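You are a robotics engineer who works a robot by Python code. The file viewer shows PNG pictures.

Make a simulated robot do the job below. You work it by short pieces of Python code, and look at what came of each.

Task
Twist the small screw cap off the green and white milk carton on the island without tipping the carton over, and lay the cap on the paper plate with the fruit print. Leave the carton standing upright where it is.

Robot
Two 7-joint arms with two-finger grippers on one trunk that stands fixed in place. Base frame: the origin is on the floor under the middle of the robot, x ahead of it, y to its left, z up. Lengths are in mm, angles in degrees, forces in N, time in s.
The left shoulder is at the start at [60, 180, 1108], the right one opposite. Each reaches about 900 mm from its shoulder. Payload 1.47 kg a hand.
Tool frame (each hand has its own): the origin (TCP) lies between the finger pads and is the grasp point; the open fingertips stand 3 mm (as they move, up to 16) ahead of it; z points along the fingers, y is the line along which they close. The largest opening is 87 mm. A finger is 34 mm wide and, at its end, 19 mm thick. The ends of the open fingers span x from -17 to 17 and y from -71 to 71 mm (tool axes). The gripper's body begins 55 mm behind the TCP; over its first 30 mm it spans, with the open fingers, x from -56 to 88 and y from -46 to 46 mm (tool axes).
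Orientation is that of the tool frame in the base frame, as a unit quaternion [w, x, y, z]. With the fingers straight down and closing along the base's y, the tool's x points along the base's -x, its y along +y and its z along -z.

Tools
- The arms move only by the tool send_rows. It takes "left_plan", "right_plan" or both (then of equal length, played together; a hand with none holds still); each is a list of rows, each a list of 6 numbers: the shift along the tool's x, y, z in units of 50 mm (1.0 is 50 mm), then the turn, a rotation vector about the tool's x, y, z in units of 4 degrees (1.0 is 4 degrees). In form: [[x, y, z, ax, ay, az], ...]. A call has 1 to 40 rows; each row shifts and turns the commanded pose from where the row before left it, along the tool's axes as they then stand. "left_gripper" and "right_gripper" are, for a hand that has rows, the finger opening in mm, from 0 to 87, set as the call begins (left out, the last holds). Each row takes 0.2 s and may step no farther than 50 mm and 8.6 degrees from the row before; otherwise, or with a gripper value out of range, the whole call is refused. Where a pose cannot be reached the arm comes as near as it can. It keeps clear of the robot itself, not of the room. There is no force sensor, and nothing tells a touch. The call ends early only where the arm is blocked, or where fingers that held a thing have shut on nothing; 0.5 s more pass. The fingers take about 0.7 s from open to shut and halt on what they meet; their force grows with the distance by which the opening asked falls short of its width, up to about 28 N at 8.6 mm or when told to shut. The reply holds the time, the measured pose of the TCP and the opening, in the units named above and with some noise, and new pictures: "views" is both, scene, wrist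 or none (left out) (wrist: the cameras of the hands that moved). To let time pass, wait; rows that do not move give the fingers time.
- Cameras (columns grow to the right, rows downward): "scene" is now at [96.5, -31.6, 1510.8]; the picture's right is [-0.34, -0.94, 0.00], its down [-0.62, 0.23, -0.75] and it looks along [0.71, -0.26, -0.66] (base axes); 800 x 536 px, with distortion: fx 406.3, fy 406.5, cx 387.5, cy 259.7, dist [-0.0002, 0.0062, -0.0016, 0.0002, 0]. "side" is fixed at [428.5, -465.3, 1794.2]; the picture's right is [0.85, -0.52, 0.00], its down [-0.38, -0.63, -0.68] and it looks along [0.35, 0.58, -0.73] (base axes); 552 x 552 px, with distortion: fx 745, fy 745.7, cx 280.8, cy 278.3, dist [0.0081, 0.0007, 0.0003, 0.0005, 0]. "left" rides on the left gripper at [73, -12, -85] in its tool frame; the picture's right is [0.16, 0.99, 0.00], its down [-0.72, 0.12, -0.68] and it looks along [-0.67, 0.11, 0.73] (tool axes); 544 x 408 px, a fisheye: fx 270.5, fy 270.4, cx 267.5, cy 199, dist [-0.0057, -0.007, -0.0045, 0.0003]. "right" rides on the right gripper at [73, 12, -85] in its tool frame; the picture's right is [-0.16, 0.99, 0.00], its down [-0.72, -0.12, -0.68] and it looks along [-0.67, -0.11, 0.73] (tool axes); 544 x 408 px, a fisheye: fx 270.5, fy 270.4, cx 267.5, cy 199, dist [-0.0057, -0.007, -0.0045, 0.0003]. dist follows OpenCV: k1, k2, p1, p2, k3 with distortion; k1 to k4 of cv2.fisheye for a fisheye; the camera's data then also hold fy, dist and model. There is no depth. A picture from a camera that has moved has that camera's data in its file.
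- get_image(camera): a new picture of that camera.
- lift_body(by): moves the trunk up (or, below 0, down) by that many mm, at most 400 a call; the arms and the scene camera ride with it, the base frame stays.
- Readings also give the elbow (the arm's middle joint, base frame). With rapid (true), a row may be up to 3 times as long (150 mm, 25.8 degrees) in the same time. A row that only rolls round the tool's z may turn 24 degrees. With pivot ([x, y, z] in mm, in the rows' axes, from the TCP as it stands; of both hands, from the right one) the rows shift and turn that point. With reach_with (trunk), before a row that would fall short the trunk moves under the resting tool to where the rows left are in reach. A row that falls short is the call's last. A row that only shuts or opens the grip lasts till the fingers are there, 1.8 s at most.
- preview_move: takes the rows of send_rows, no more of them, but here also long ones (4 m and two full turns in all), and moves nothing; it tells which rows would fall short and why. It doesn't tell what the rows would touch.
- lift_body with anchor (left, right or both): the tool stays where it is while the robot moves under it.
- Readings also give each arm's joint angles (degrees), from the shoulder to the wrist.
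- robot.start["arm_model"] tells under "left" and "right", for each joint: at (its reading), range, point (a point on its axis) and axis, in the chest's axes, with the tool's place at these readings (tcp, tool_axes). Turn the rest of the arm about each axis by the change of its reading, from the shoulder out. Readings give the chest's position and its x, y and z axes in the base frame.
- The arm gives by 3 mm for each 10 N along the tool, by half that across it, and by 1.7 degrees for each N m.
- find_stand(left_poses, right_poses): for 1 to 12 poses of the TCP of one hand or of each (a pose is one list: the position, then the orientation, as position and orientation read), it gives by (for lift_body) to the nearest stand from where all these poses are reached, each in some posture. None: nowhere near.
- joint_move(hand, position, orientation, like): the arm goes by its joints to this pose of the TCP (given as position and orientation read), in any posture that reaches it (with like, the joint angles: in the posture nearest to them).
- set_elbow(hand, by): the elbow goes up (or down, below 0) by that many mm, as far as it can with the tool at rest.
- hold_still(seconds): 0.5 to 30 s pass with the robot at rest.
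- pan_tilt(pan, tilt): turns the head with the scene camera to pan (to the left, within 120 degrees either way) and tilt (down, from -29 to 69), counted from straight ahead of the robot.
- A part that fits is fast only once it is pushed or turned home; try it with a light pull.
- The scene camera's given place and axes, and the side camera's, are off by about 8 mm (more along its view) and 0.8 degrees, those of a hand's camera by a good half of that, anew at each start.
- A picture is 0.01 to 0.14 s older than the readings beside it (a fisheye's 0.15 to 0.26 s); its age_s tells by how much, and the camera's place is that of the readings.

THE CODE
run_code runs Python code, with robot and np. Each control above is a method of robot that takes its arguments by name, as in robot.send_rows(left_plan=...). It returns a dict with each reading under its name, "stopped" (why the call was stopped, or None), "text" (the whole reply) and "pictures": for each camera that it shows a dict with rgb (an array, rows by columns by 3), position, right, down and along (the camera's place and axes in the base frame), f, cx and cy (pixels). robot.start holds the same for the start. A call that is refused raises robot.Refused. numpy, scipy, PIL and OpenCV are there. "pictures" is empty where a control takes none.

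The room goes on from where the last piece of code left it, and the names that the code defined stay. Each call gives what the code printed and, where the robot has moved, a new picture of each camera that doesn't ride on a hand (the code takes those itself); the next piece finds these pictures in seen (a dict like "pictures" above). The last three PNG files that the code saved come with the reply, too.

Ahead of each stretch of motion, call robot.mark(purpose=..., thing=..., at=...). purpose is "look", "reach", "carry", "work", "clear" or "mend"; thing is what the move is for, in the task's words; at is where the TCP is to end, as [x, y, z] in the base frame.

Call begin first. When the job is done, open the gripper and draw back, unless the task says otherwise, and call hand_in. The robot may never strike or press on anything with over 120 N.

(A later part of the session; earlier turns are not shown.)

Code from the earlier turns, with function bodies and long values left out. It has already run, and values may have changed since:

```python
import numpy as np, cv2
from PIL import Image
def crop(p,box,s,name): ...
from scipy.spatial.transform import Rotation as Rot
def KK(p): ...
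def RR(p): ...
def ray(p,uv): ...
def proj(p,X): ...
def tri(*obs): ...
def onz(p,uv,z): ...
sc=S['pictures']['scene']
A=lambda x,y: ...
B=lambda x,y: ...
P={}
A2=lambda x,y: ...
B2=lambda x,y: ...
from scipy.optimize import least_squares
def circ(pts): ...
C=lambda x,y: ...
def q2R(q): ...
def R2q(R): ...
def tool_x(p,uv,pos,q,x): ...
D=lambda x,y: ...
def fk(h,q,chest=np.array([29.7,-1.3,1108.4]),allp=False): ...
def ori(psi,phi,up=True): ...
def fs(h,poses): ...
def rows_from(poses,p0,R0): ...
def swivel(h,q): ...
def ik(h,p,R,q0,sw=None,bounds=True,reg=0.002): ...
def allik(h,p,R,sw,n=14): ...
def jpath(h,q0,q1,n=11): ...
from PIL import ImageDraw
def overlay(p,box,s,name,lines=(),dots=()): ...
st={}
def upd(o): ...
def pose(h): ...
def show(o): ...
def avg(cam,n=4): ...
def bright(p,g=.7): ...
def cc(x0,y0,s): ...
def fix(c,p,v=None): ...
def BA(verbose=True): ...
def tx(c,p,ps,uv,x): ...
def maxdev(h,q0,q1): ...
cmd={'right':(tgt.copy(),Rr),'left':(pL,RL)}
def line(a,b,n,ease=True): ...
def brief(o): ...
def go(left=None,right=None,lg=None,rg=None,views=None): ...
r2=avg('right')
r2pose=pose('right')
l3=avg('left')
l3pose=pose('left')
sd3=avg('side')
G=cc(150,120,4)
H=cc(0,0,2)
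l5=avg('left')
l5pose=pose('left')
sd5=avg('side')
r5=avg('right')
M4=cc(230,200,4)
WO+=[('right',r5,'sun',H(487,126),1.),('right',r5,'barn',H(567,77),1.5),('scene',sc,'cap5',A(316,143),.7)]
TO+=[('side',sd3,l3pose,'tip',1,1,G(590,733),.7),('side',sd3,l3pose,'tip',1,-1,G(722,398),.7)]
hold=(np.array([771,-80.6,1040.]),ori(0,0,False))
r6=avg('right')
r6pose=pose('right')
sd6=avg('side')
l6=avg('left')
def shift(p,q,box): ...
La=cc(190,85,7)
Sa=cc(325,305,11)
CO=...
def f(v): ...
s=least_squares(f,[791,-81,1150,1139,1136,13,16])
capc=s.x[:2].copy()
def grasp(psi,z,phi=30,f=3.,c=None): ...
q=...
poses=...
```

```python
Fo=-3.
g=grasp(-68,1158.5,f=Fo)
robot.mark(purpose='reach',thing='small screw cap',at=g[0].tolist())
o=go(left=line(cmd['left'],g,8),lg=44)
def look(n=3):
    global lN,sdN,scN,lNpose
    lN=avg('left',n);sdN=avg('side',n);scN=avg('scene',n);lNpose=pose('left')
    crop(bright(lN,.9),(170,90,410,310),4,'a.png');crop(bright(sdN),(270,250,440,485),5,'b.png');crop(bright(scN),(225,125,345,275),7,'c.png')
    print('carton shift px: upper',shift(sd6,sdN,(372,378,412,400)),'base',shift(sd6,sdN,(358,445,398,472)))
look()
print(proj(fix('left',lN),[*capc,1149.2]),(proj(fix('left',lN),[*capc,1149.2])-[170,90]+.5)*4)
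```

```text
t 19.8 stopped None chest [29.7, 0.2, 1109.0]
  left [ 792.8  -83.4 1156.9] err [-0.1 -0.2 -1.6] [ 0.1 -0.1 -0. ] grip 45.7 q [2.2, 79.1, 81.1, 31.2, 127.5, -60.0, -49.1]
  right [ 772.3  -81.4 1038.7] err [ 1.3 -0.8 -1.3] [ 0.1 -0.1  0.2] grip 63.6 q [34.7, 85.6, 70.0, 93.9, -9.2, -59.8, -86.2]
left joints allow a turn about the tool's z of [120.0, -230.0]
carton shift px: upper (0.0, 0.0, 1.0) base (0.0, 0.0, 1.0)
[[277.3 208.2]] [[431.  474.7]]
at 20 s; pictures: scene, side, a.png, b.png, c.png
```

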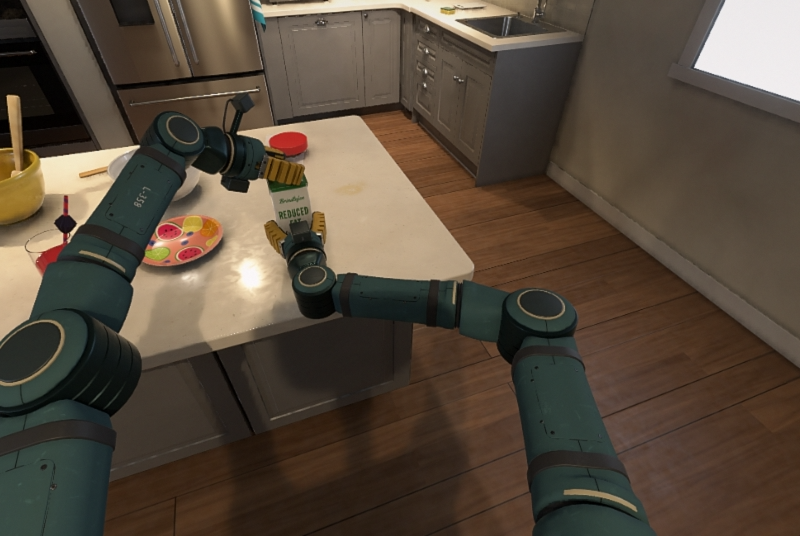

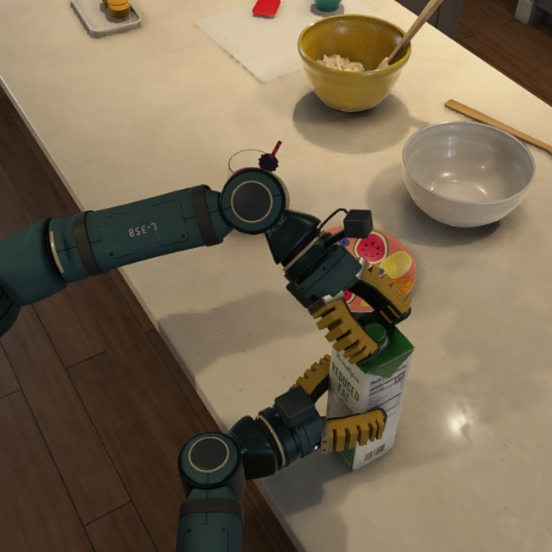

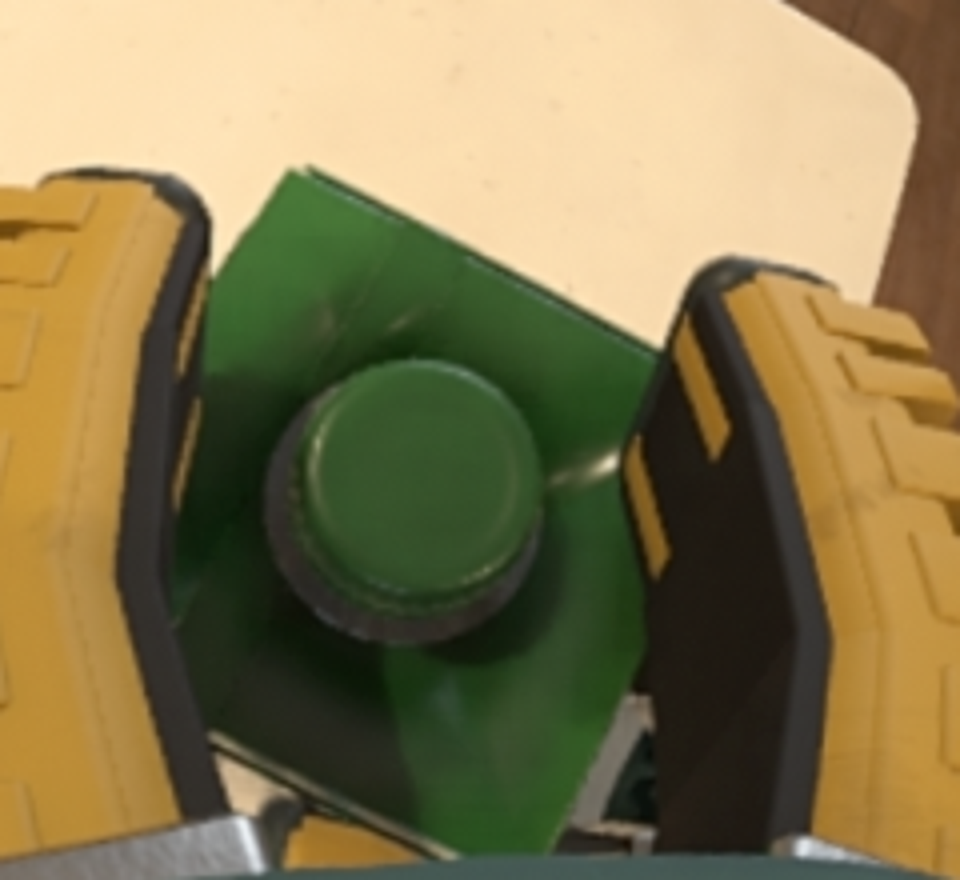

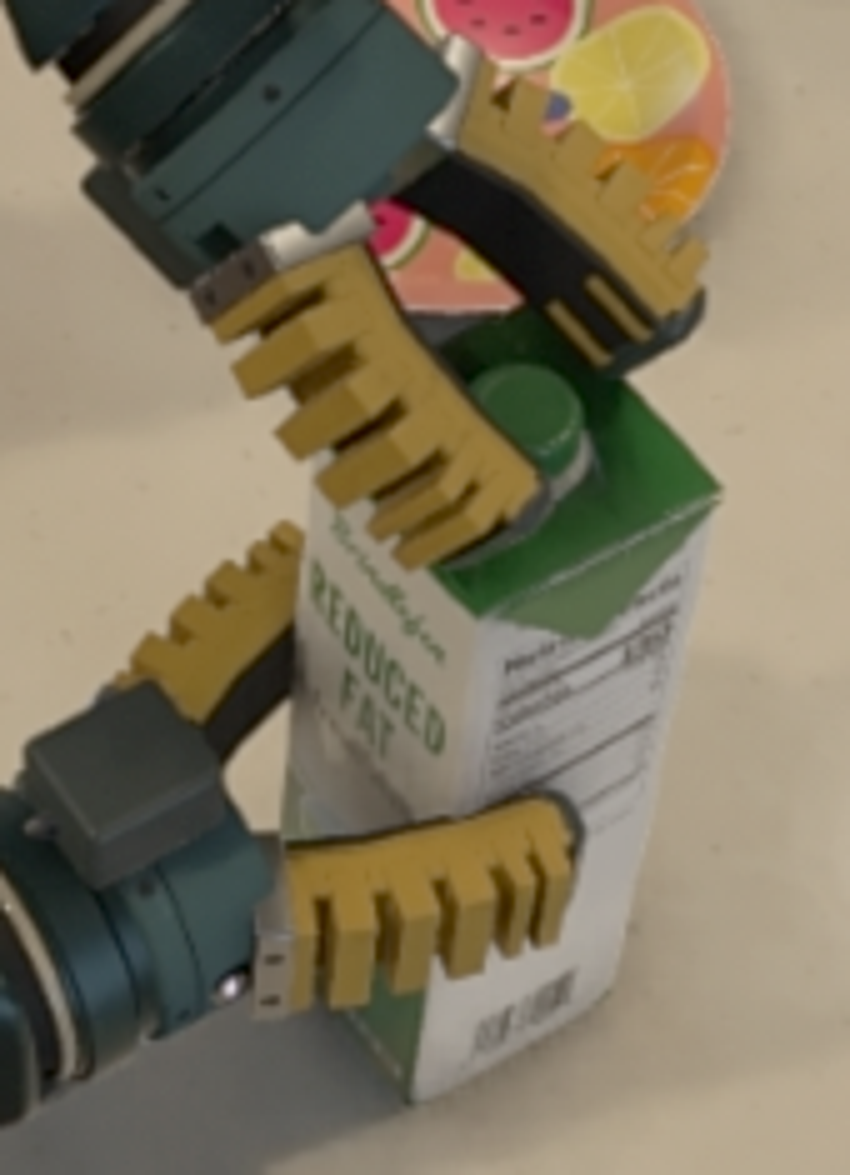

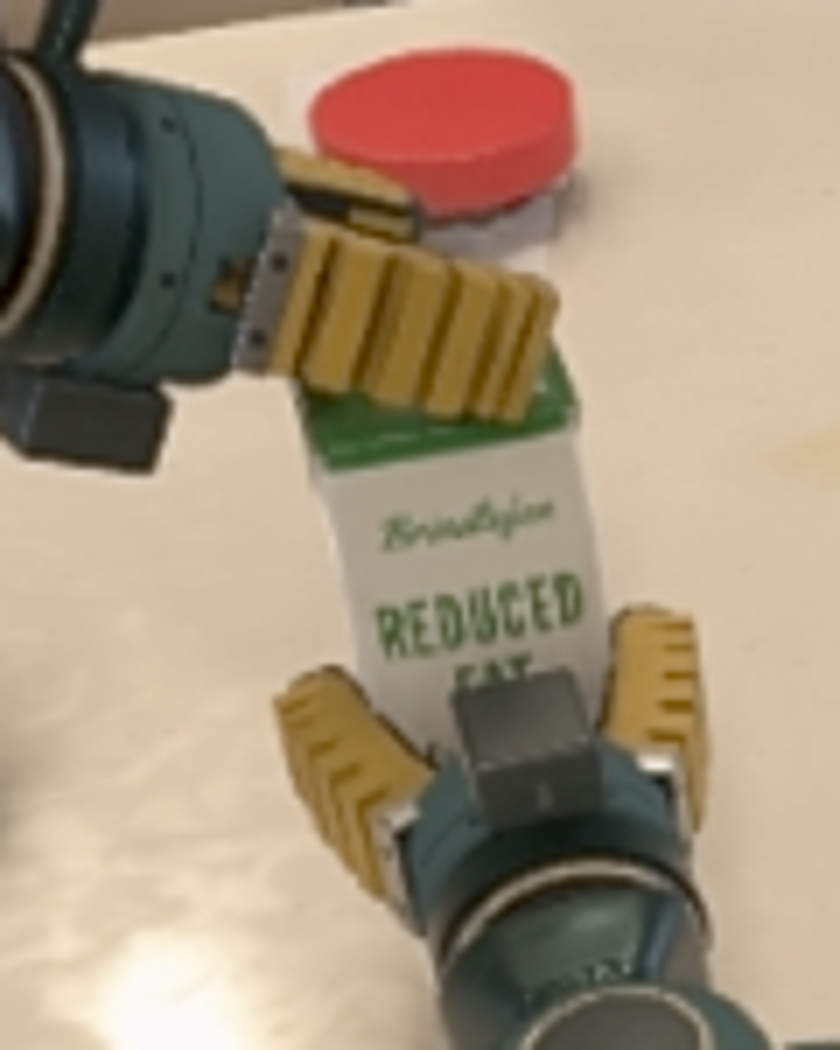

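```python
N4=cc(170,90,4);N5=cc(270,250,5)
for nm,a,b,x in [('low stripe front',(197,400),(634,440),-10.5),('low stripe rear',(177,517),(660,568),-10.5),('up stripe front',(206,280),(683,322),10.5),('up stripe rear',(183,368),(718,448),10.5),('knuckle',(117,575),(832,652),15.5),('tip',(183,216),(722,295),14.5)]:
    A_=tx('left',lN,lNpose,N4(*a),x);B_=tx('left',lN,lNpose,N4(*b),x);print(nm,A_,B_,(A_[1]+B_[1])/2)
X=onz(fix('left',lN),N4(421,477),1149.2);print(X,lNpose[1].T@(X-lNpose[0]))
X,e=tri((fix('left',lN),N4(421,477)),(fix('side',sd5),Sa(546,293)));print(X,e,lNpose[1].T@(X-lNpose[0]))
for a,b in [((197,400),(607,360)),((177,517),(553,303)),((206,280),(648,338)),((183,368),(592,280)),((722,295),(540,484))]:
    X,e=tri((fix('left',lN),N4(*a)),(fix('side',sdN),N5(*b)));print(X,e,lNpose[1].T@(X-lNpose[0]))
```

```text
low stripe front [-10.5 -24.9  10.9] [-10.5  24.5  12.5] -0.2404849066227417
low stripe rear [-10.5 -24.8  -6.2] [-10.5  24.   -6.7] -0.37355700139256065
up stripe front [ 10.5 -24.    3.8] [10.5 22.   7.1] -1.0070530634198356
up stripe rear [ 10.5 -24.3  -8.7] [ 10.5  21.3 -11. ] -1.5088170222993877
knuckle [ 15.5 -25.1 -34.7] [ 15.5  22.4 -36.2] -1.3706120161266089
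tip [ 14.5 -26.9   7.9] [14.5 24.8  6.9] -1.0721493296035671
[ 792.5  -79.7 1149.2] [-8.4 -1.1  0.8]
[ 792.5  -80.  1148.6] [0.1, 0.1] [-8.8 -1.   1.3]
[ 817.5  -77.3 1146.2] [0.8, 0.8] [ -7.5 -25.2   8.5]
[ 811.5  -63.7 1156.3] [0.6, 0.6] [ -6.2 -24.7  -9.4]
[ 820.8  -84.9 1159.2] [1.3, 1.3] [  7.9 -25.4   9.1]
[ 814.6  -72.2 1170.7] [0.2, 0.2] [ 10.8 -24.5  -8.8]
[ 774.5 -107.1 1163.3] [0.6, 0.6] [13.1 25.8  9.9]
at 20 s; pictures: none, as the robot has not moved
```

```python
capc=np.array([792.3,-80.2])
g=grasp(-68,1158.8,f=Fo)
robot.mark(purpose='reach',thing='small screw cap',at=g[0].tolist())
o=go(left=[g],lg=15)
look()
```

```text
t 20.7 stopped None chest [29.6, 0.1, 1109.0]
  left [ 793.5  -82.3 1158.1] err [ 0.1  0.7 -0.7] [ 0.   0.  -0.1] grip 22.8 q [1.8, 79.2, 81.2, 30.3, 127.6, -60.5, -49.5]
  right [ 772.5  -81.8 1038.9] err [ 1.5 -1.2 -1.1] [ 0.2 -0.2  0. ] grip 62.7 q [34.7, 85.6, 70.0, 93.8, -9.2, -59.7, -86.2]
left joints allow a turn about the tool's z of [120.0, -230.0]
carton shift px: upper (0.875, -0.25, 0.99) base (0.25, 0.0, 0.99)
at 21 s; pictures: scene, side, a.png, b.png, c.png
```

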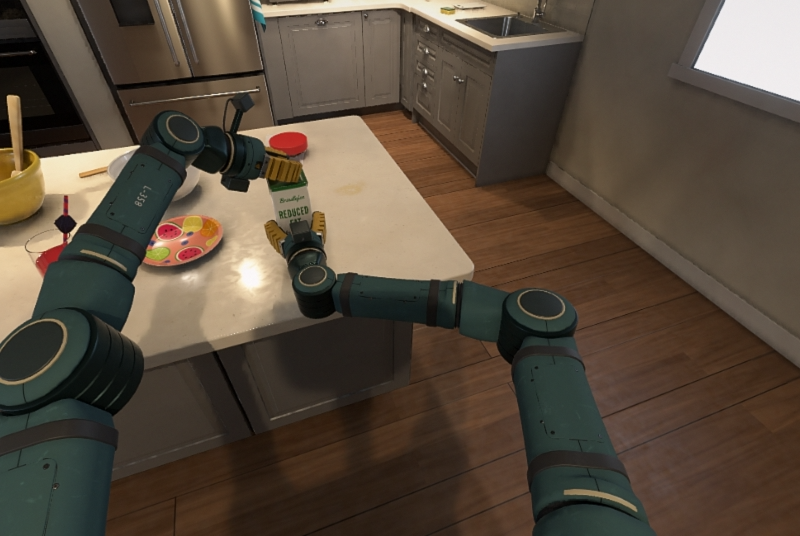

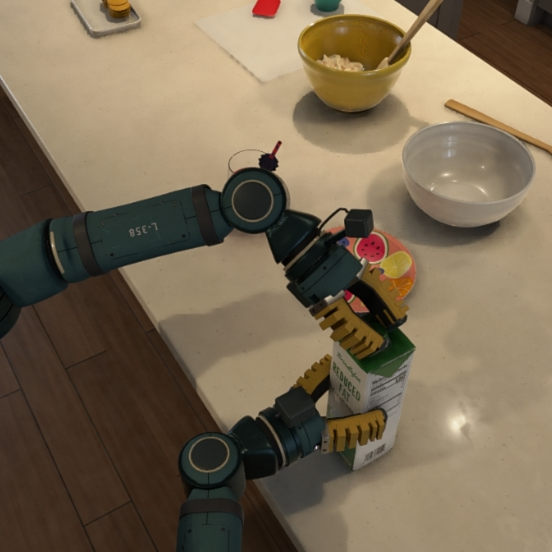

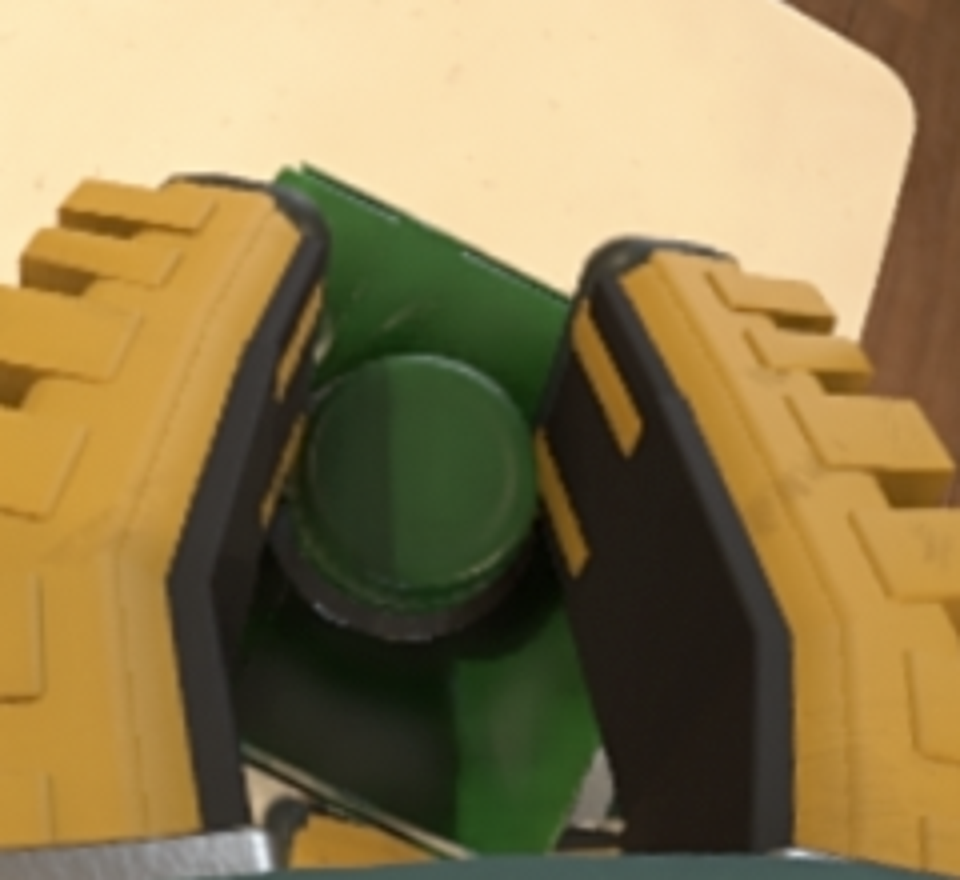

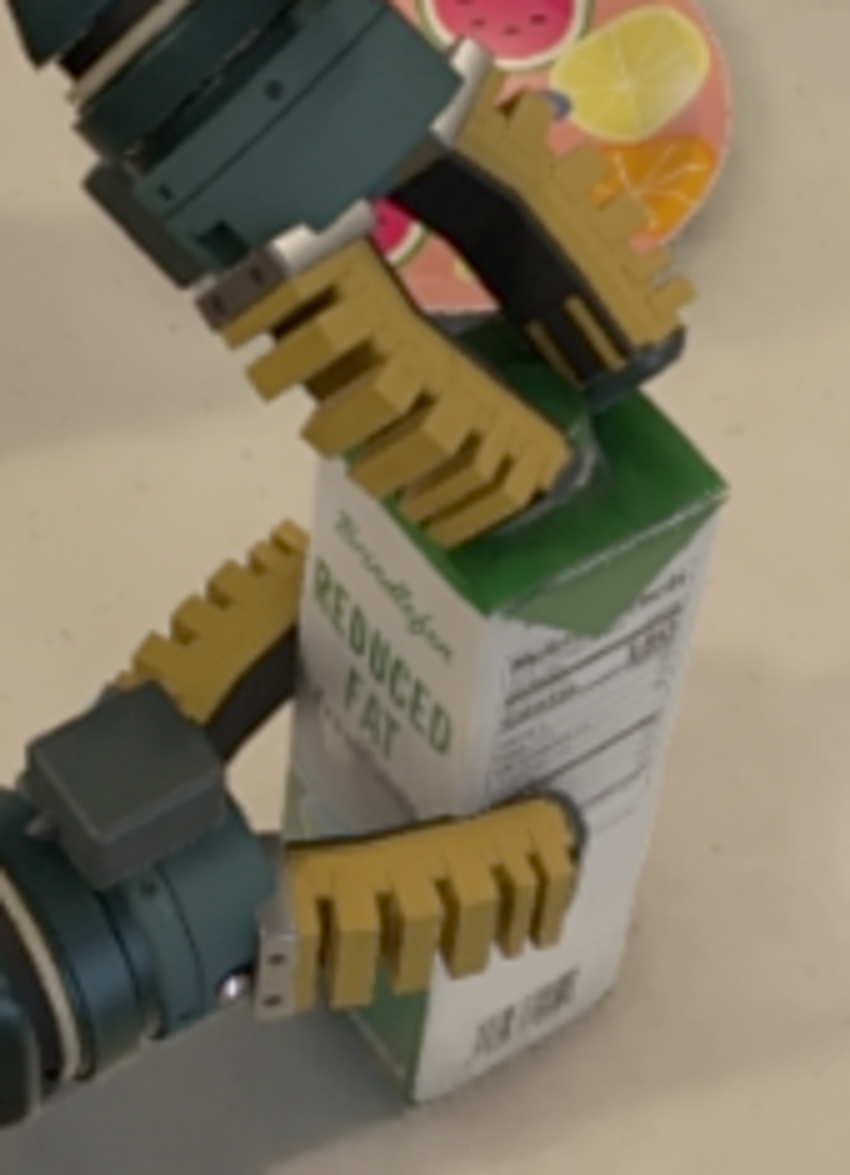

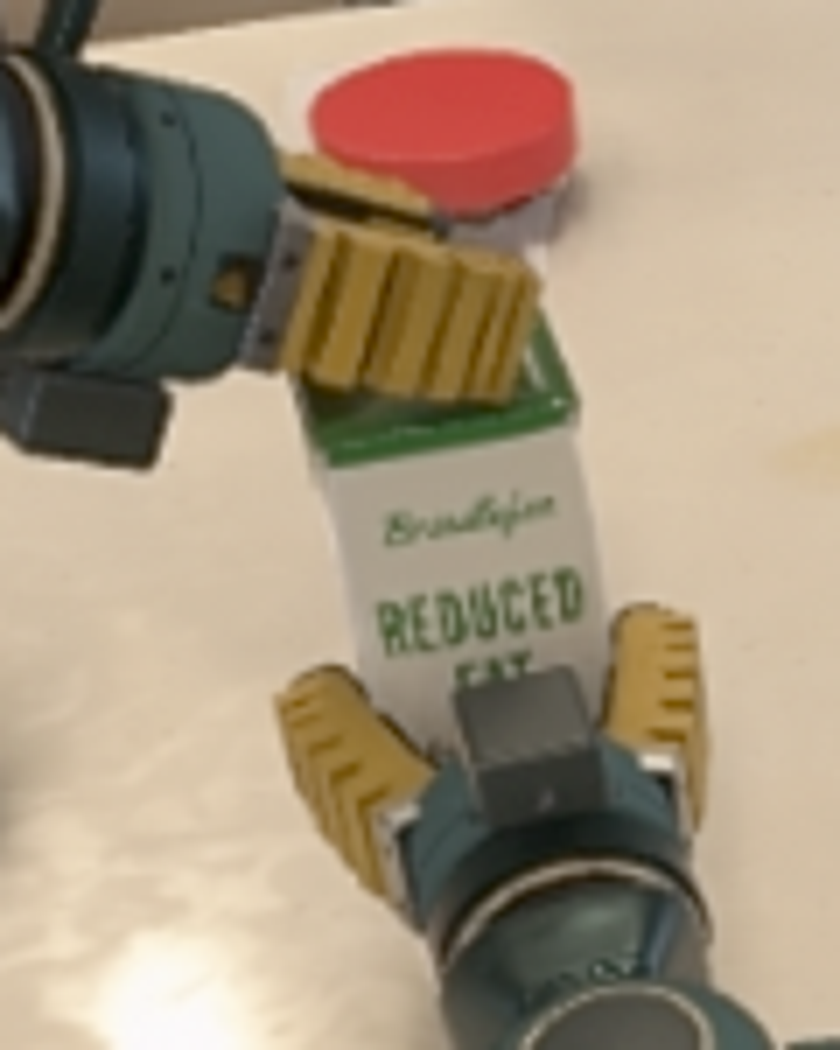

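```python
capc=np.array([791.6,-80.3])
def arc(a,b,z0,z1,n,f=None):
    out=[]
    for i in range(1,n+1):
        s=i/n;s=.45*s+.55*(3*s*s-2*s**3);out.append(grasp(a+(b-a)*s,z0+(z1-z0)*s,f=Fo if f is None else f))
    return out
lA=lN
robot.mark(purpose='work',thing='small screw cap',at=grasp(29,1159.4,f=Fo)[0].tolist())
o=go(left=arc(-68,-44,1158.8,1158.8,7))
look()
```

```text
t 22.6 stopped None chest [29.5, 0.2, 1109.0]
  left [ 794.6  -80.2 1159.6] err [0.8 2.2 0.8] [-0.2 -0.5 -0.2] grip 22.8 q [8.0, 67.6, 62.2, 58.5, 111.3, -33.4, -2.8]
  right [ 769.   -79.9 1040.4] err [-2.   0.7  0.4] [ 0.  -0.2  0.2] grip 60.3 q [34.8, 85.4, 69.8, 94.2, -9.2, -60.1, -86.3]
left joints allow a turn about the tool's z of [170.0, -200.0]
carton shift px: upper (-14.0, 6.75, 0.59) base (4.375, -3.875, 0.71)
at 23 s; pictures: scene, side, a.png, b.png, c.png
```

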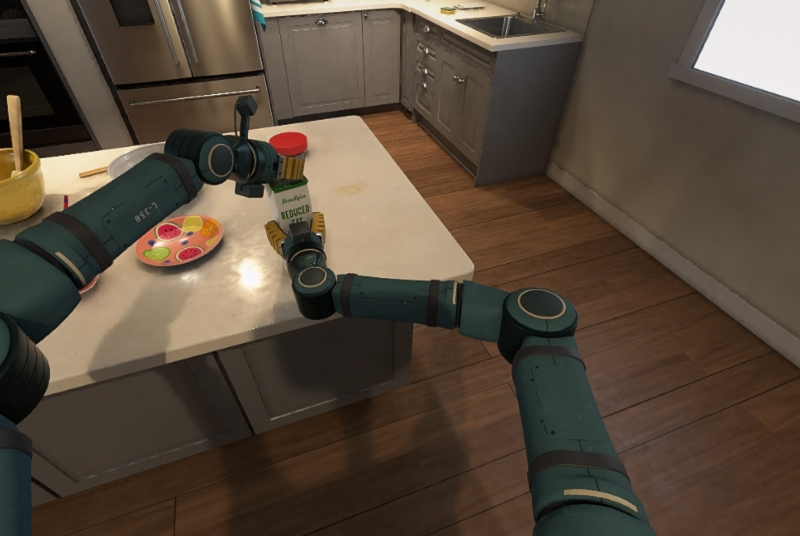

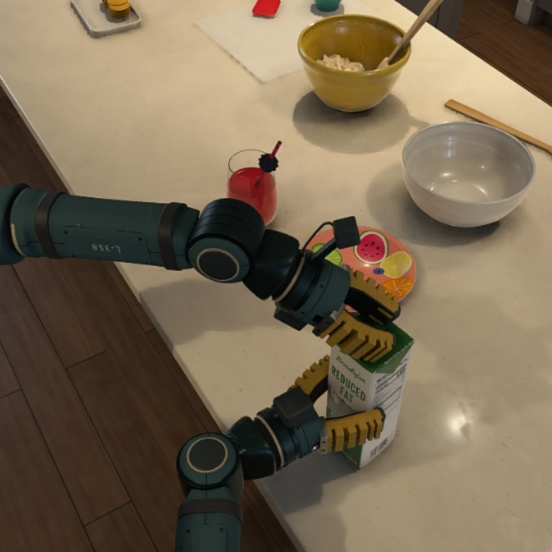

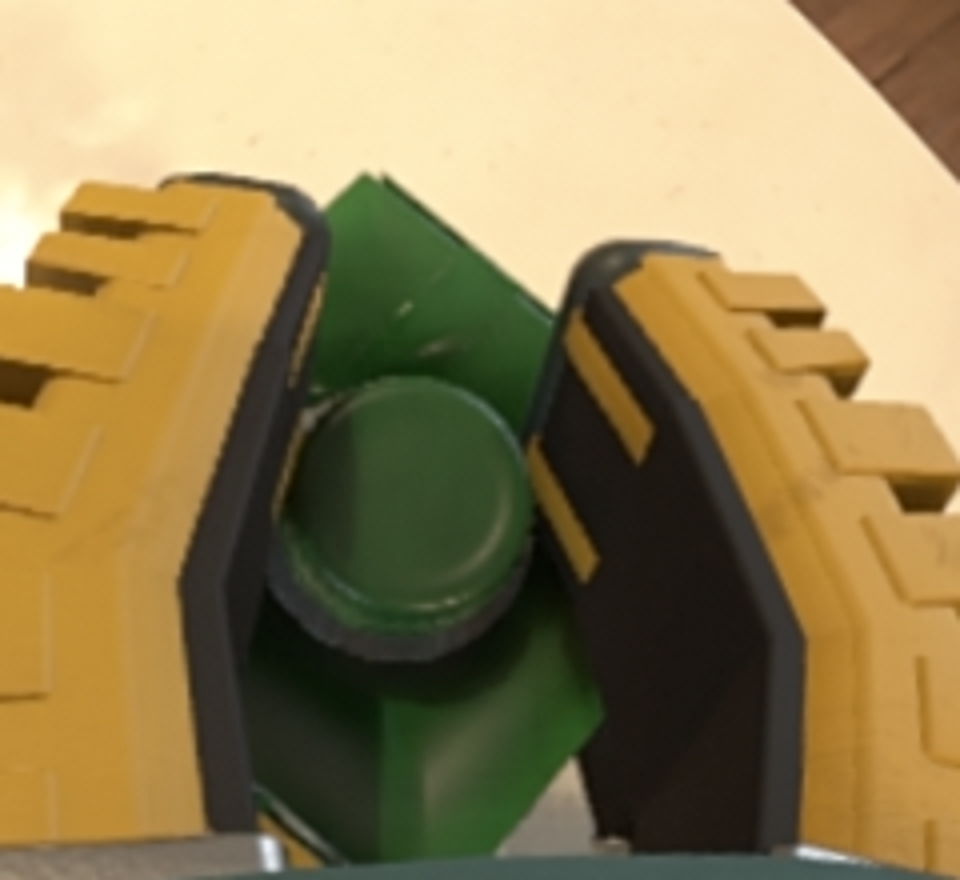

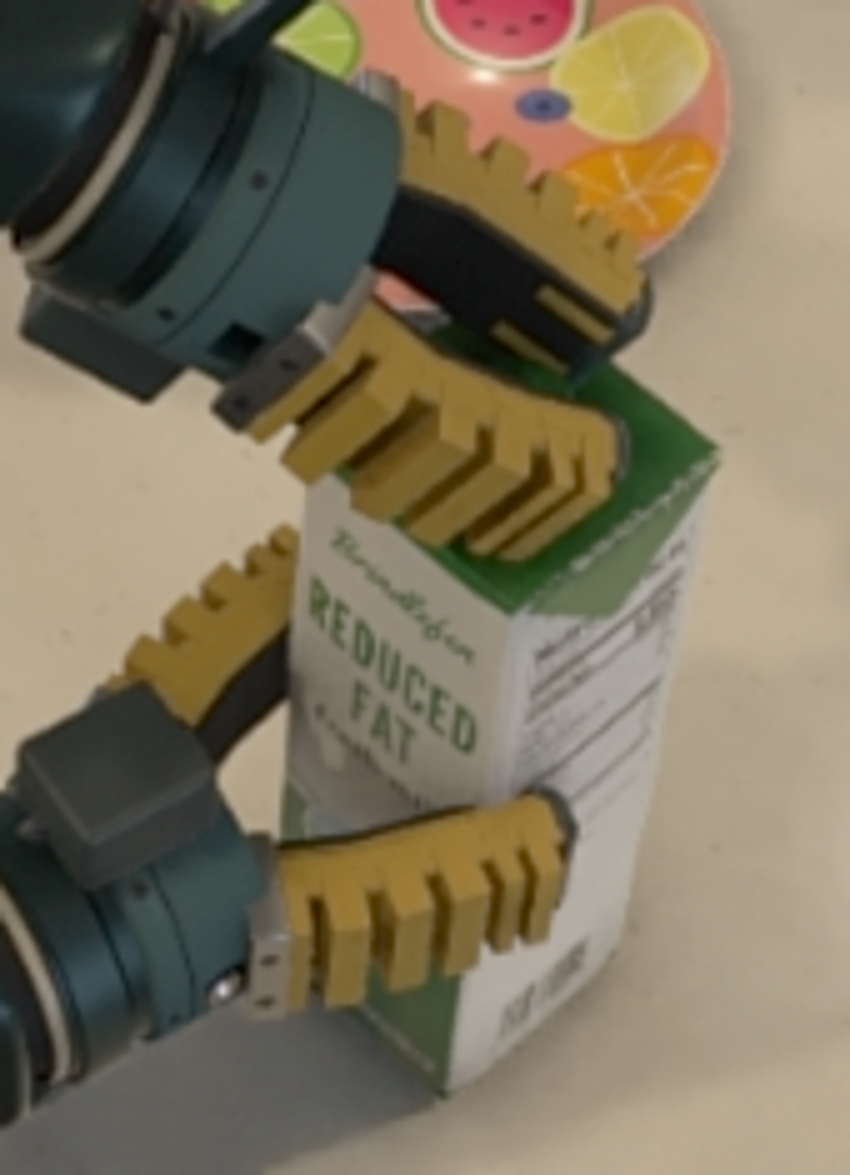

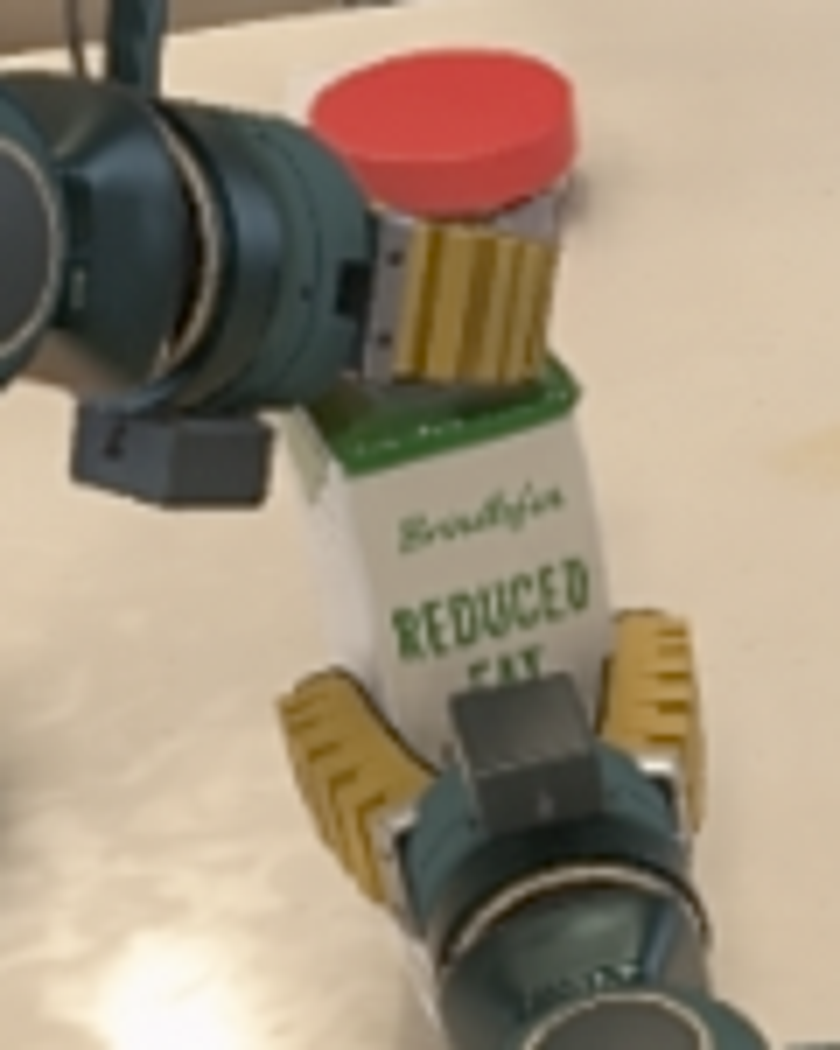

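```python
N7=cc(225,125,7)
c0=np.array([791.3,-80.6,916.])
MP={'botFR':P['botFR']-c0,'botFL':P['botFL']-c0,'greenFL':P['greenFL']-c0,'greenFR':P['greenFR']-c0,'topBR':P['topBR5']-c0,'topFR':P['topFR5']-c0,'topFL':P['topFL5']-c0,'topBL':P['topBL5']-c0,'sun':P['sun']-c0,'barn':P['barn']-c0}
def fitc(obs):
    def f(v):
        R=Rot.from_rotvec(np.radians(v[3:])).as_matrix()
        return np.concatenate([(proj(fix(c,p),c0+v[:3]+R@MP[k])[0]-uv)*(.3 if c in('left','right') else 1) for c,p,k,uv in obs])
    s=least_squares(f,np.zeros(6));print('base shift',s.x[:3],'rot',s.x[3:],'res',np.abs(s.fun).max());return s.x
rN=avg('right');rNpose=pose('right')
v=fitc([('side',sdN,'botFR',N5(443,1101)),('side',sdN,'greenFR',N5(513,617)),('side',sdN,'topBR',N5(721,450)),('scene',scN,'greenFL',N7(350,478)),('scene',scN,'greenFR',N7(574,412)),('left',lN,'topBR',N4(375,172))])
crop(bright(rN),(0,0,544,408),2,'a.png')
a=overlay(bright(lA,.6),(230,165,320,265),7,None);b=overlay(bright(lN,.6),(230,165,320,265),7,None)
Image.fromarray(np.hstack([np.array(a),np.array(b)])).save('b.png')
```

```text
base shift [ 1.7  3.1 -0.2] rot [-0.  -0.1 10.9] res 0.7501204054489108
at 23 s; pictures: a.png, b.png
```

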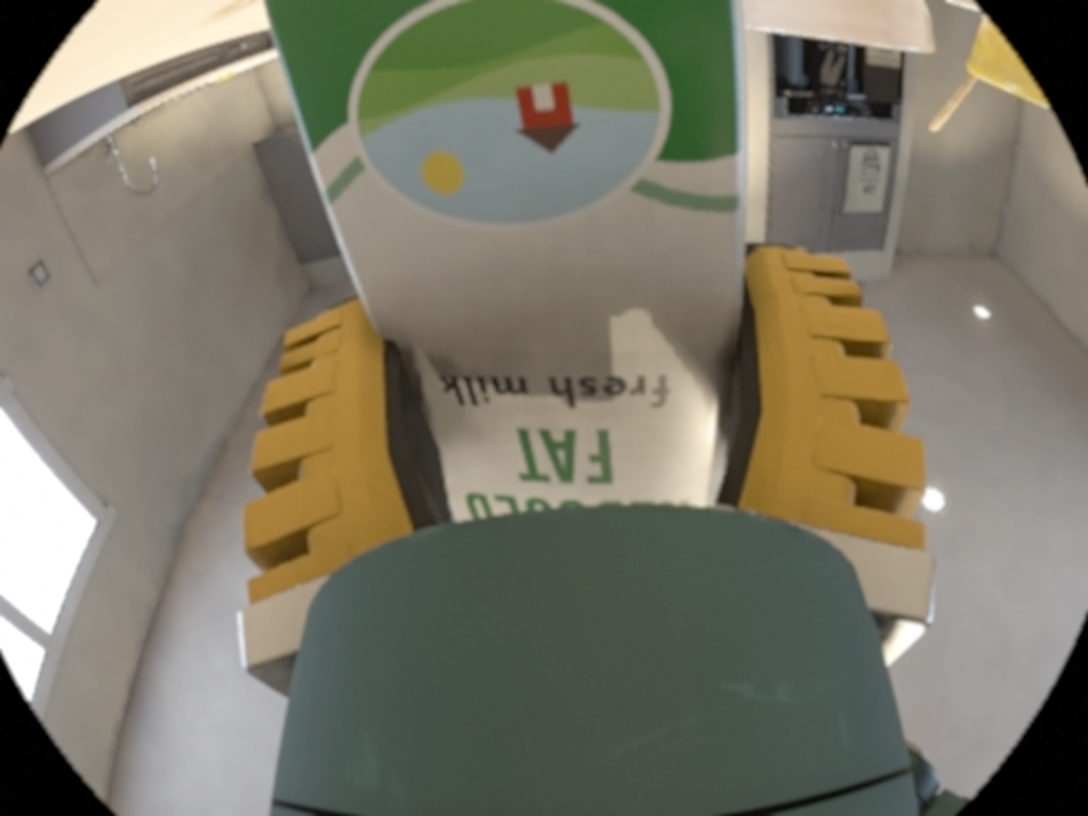

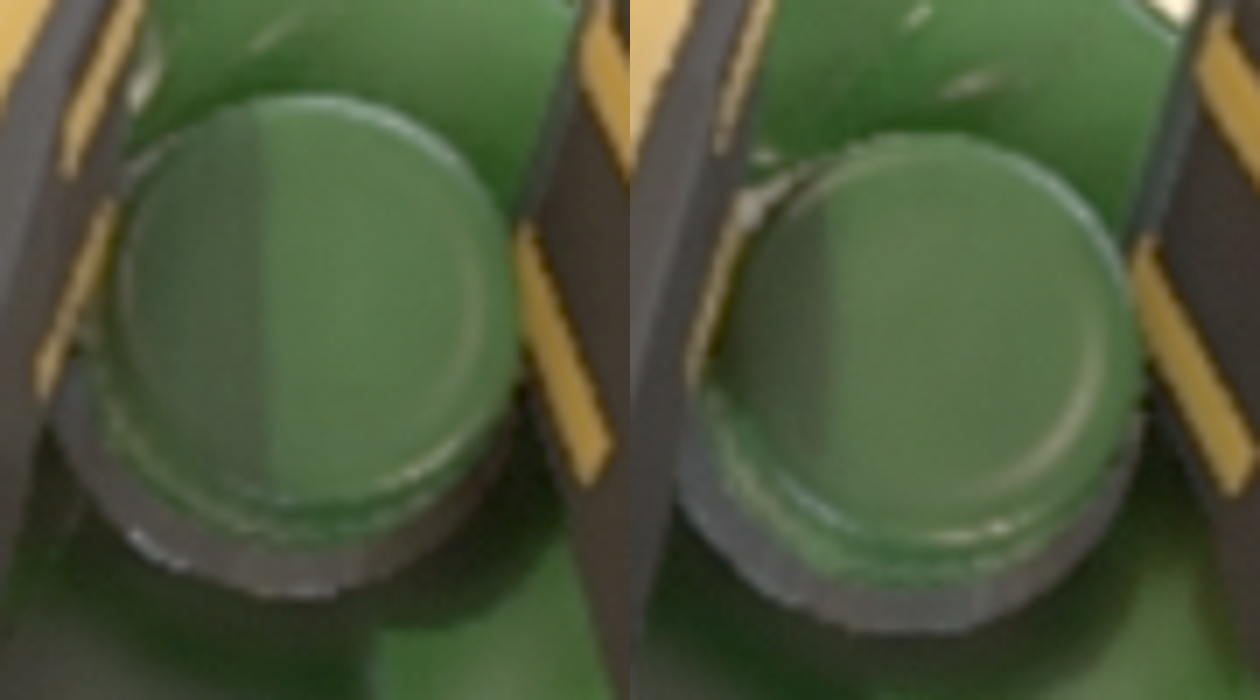

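```python
def rect(c,p,ps,x,name=None,yr=55,z0=-60,z1=30,s=7):
    ys=np.arange(yr,-yr,-1/s);zs=np.arange(z1,z0,-1/s);Y,Z=np.meshgrid(ys,zs)
    X=ps[0]+np.c_[np.full(Y.size,x),Y.ravel(),Z.ravel()]@ps[1].T;uv=proj(fix(c,p),X).astype(np.float32).reshape(*Y.shape,2)
    im=Image.fromarray(cv2.remap(bright(p)['rgb'],uv[...,0],uv[...,1],cv2.INTER_CUBIC));d=ImageDraw.Draw(im)
    for y in range(-50,51,10):
        for z in range(z0+10,z1,10):
            u,v=(yr-y)*s,(z1-z)*s;d.ellipse([u-1.5,v-1.5,u+1.5,v+1.5],fill='red' if (y==0 or z==0) else 'cyan')
    return np.array(im)
Image.fromarray(np.hstack([rect('right',r6,r6pose,15.5),rect('right',rN,rNpose,15.5)])).save('a.png')
Image.fromarray(np.hstack([rect('right',r2,r2pose,15.5),rect('left',l5,l5pose,15.5)])).save('b.png')
Image.fromarray(np.hstack([rect('left',{**lN,'rgb':lA['rgb']},lNpose,15.5),rect('left',lN,lNpose,15.5)])).save('c.png')
```

```text
at 23 s; pictures: a.png, b.png, c.png
```

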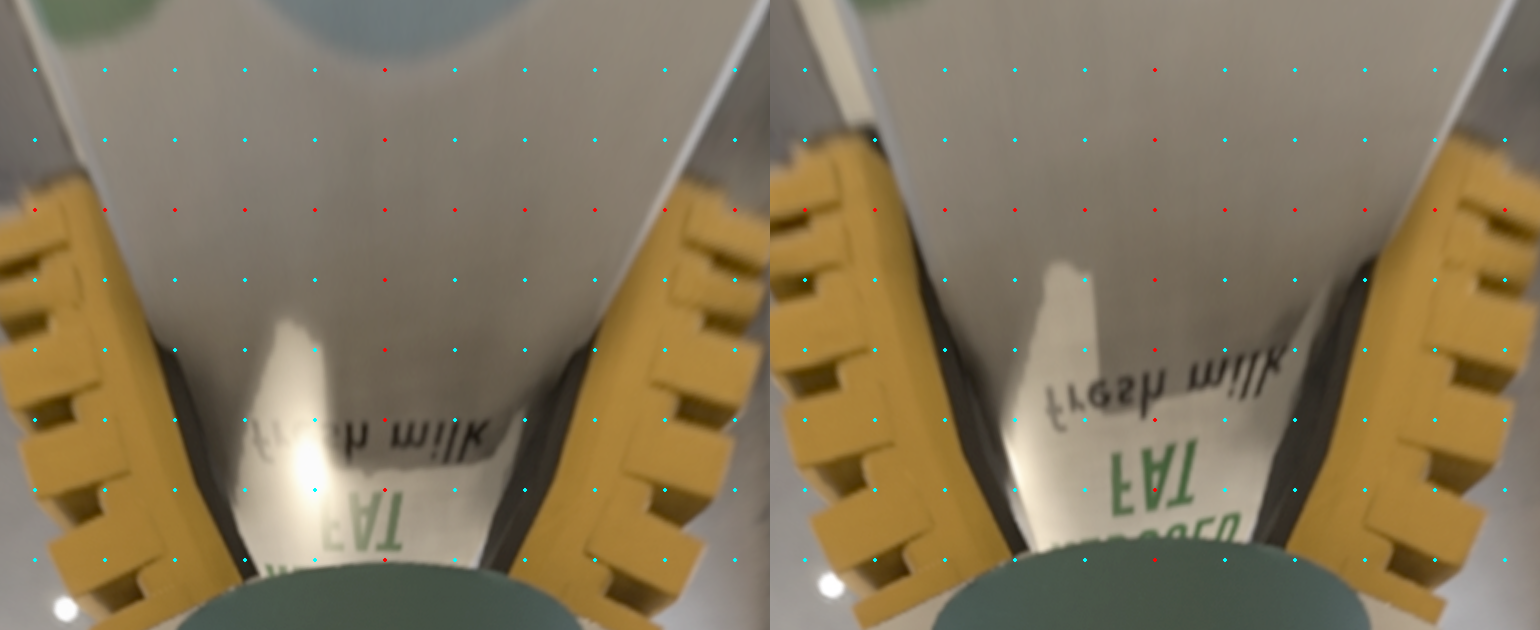

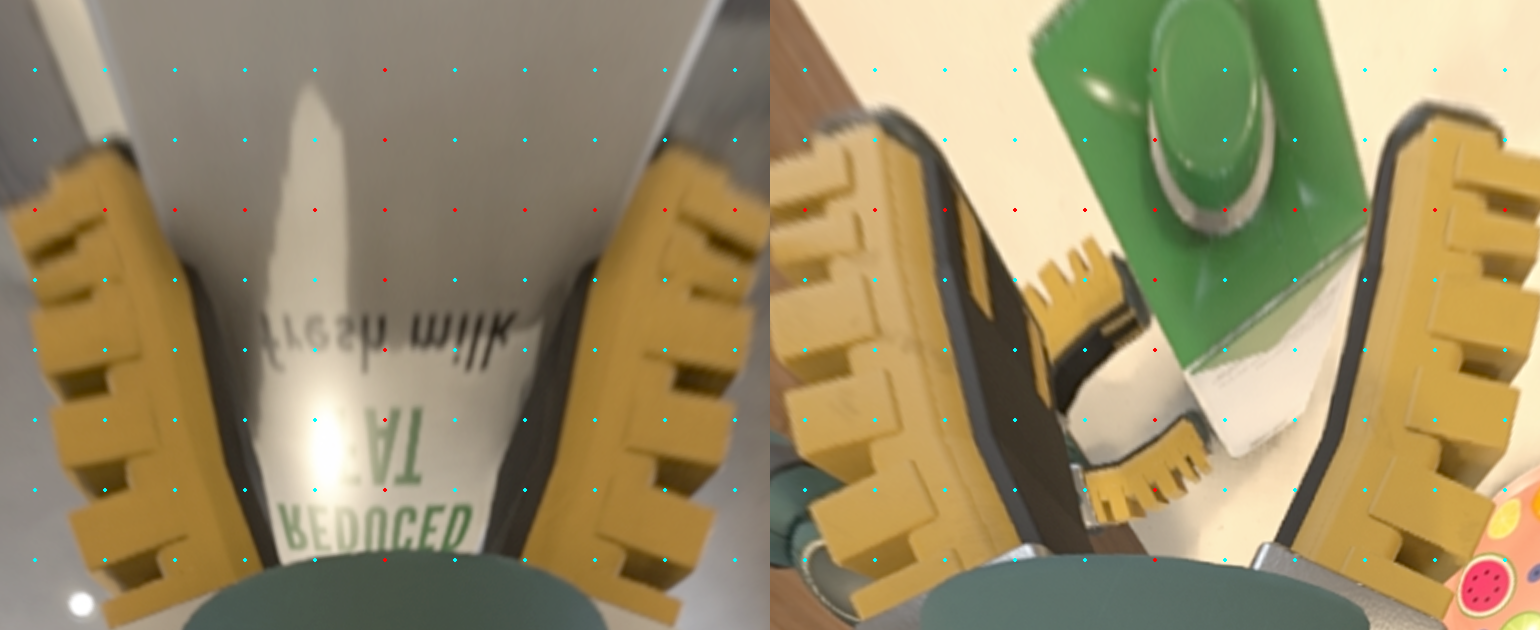

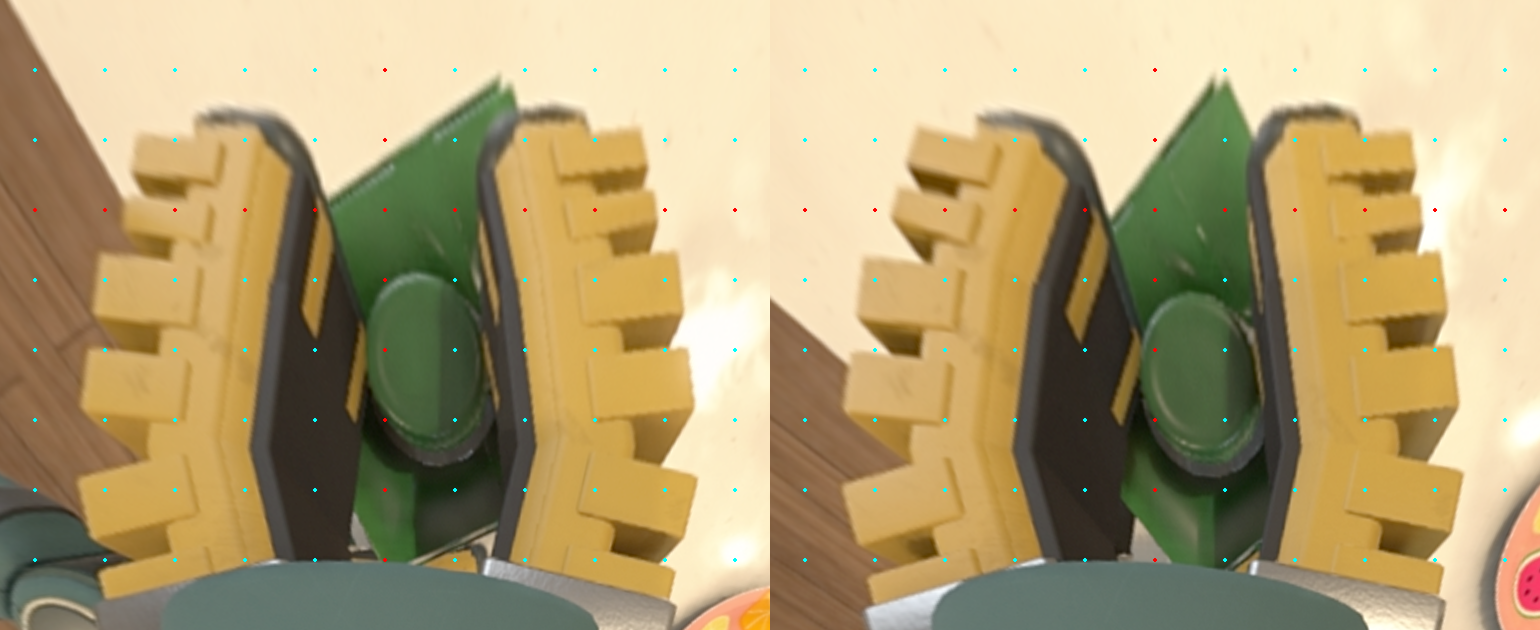

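```python
Fo=-4.
hold=(np.array([773.5,-79.8,1040.]),ori(7,0,False))
robot.mark(purpose='mend',thing='green and white milk carton',at=hold[0].tolist())
o=go(left=[cmd['left']]*2+line(cmd['left'],grasp(-57,1159.3,f=Fo),6),right=[cmd['right']]*2+line(cmd['right'],hold,6),rg=77)
look();rN=avg('right');rNpose=pose('right')
```

```text
t 25.1 stopped None chest [29.6, -0.0, 1108.7]
  left [ 791.9  -83.6 1158.5] err [-1.9  0.1 -0.8] [-0.2  0.3  0.3] grip 22.2 q [7.7, 74.7, 74.4, 47.6, 121.1, -46.0, -28.7]
  right [ 773.4  -80.3 1039.5] err [-0.1 -0.5 -0.5] [ 0.1 -0.1  0.2] grip 78.1 q [37.1, 84.5, 70.1, 94.0, -9.9, -50.5, -85.5]
left joints allow a turn about the tool's z of [140.0, -210.0]
right joints allow a turn about the tool's z of [300.0, -260.0]
carton shift px: upper (0.0, -0.5, 0.98) base (-0.375, 2.125, 0.67)
at 25 s; pictures: scene, side, a.png, b.png, c.png
```

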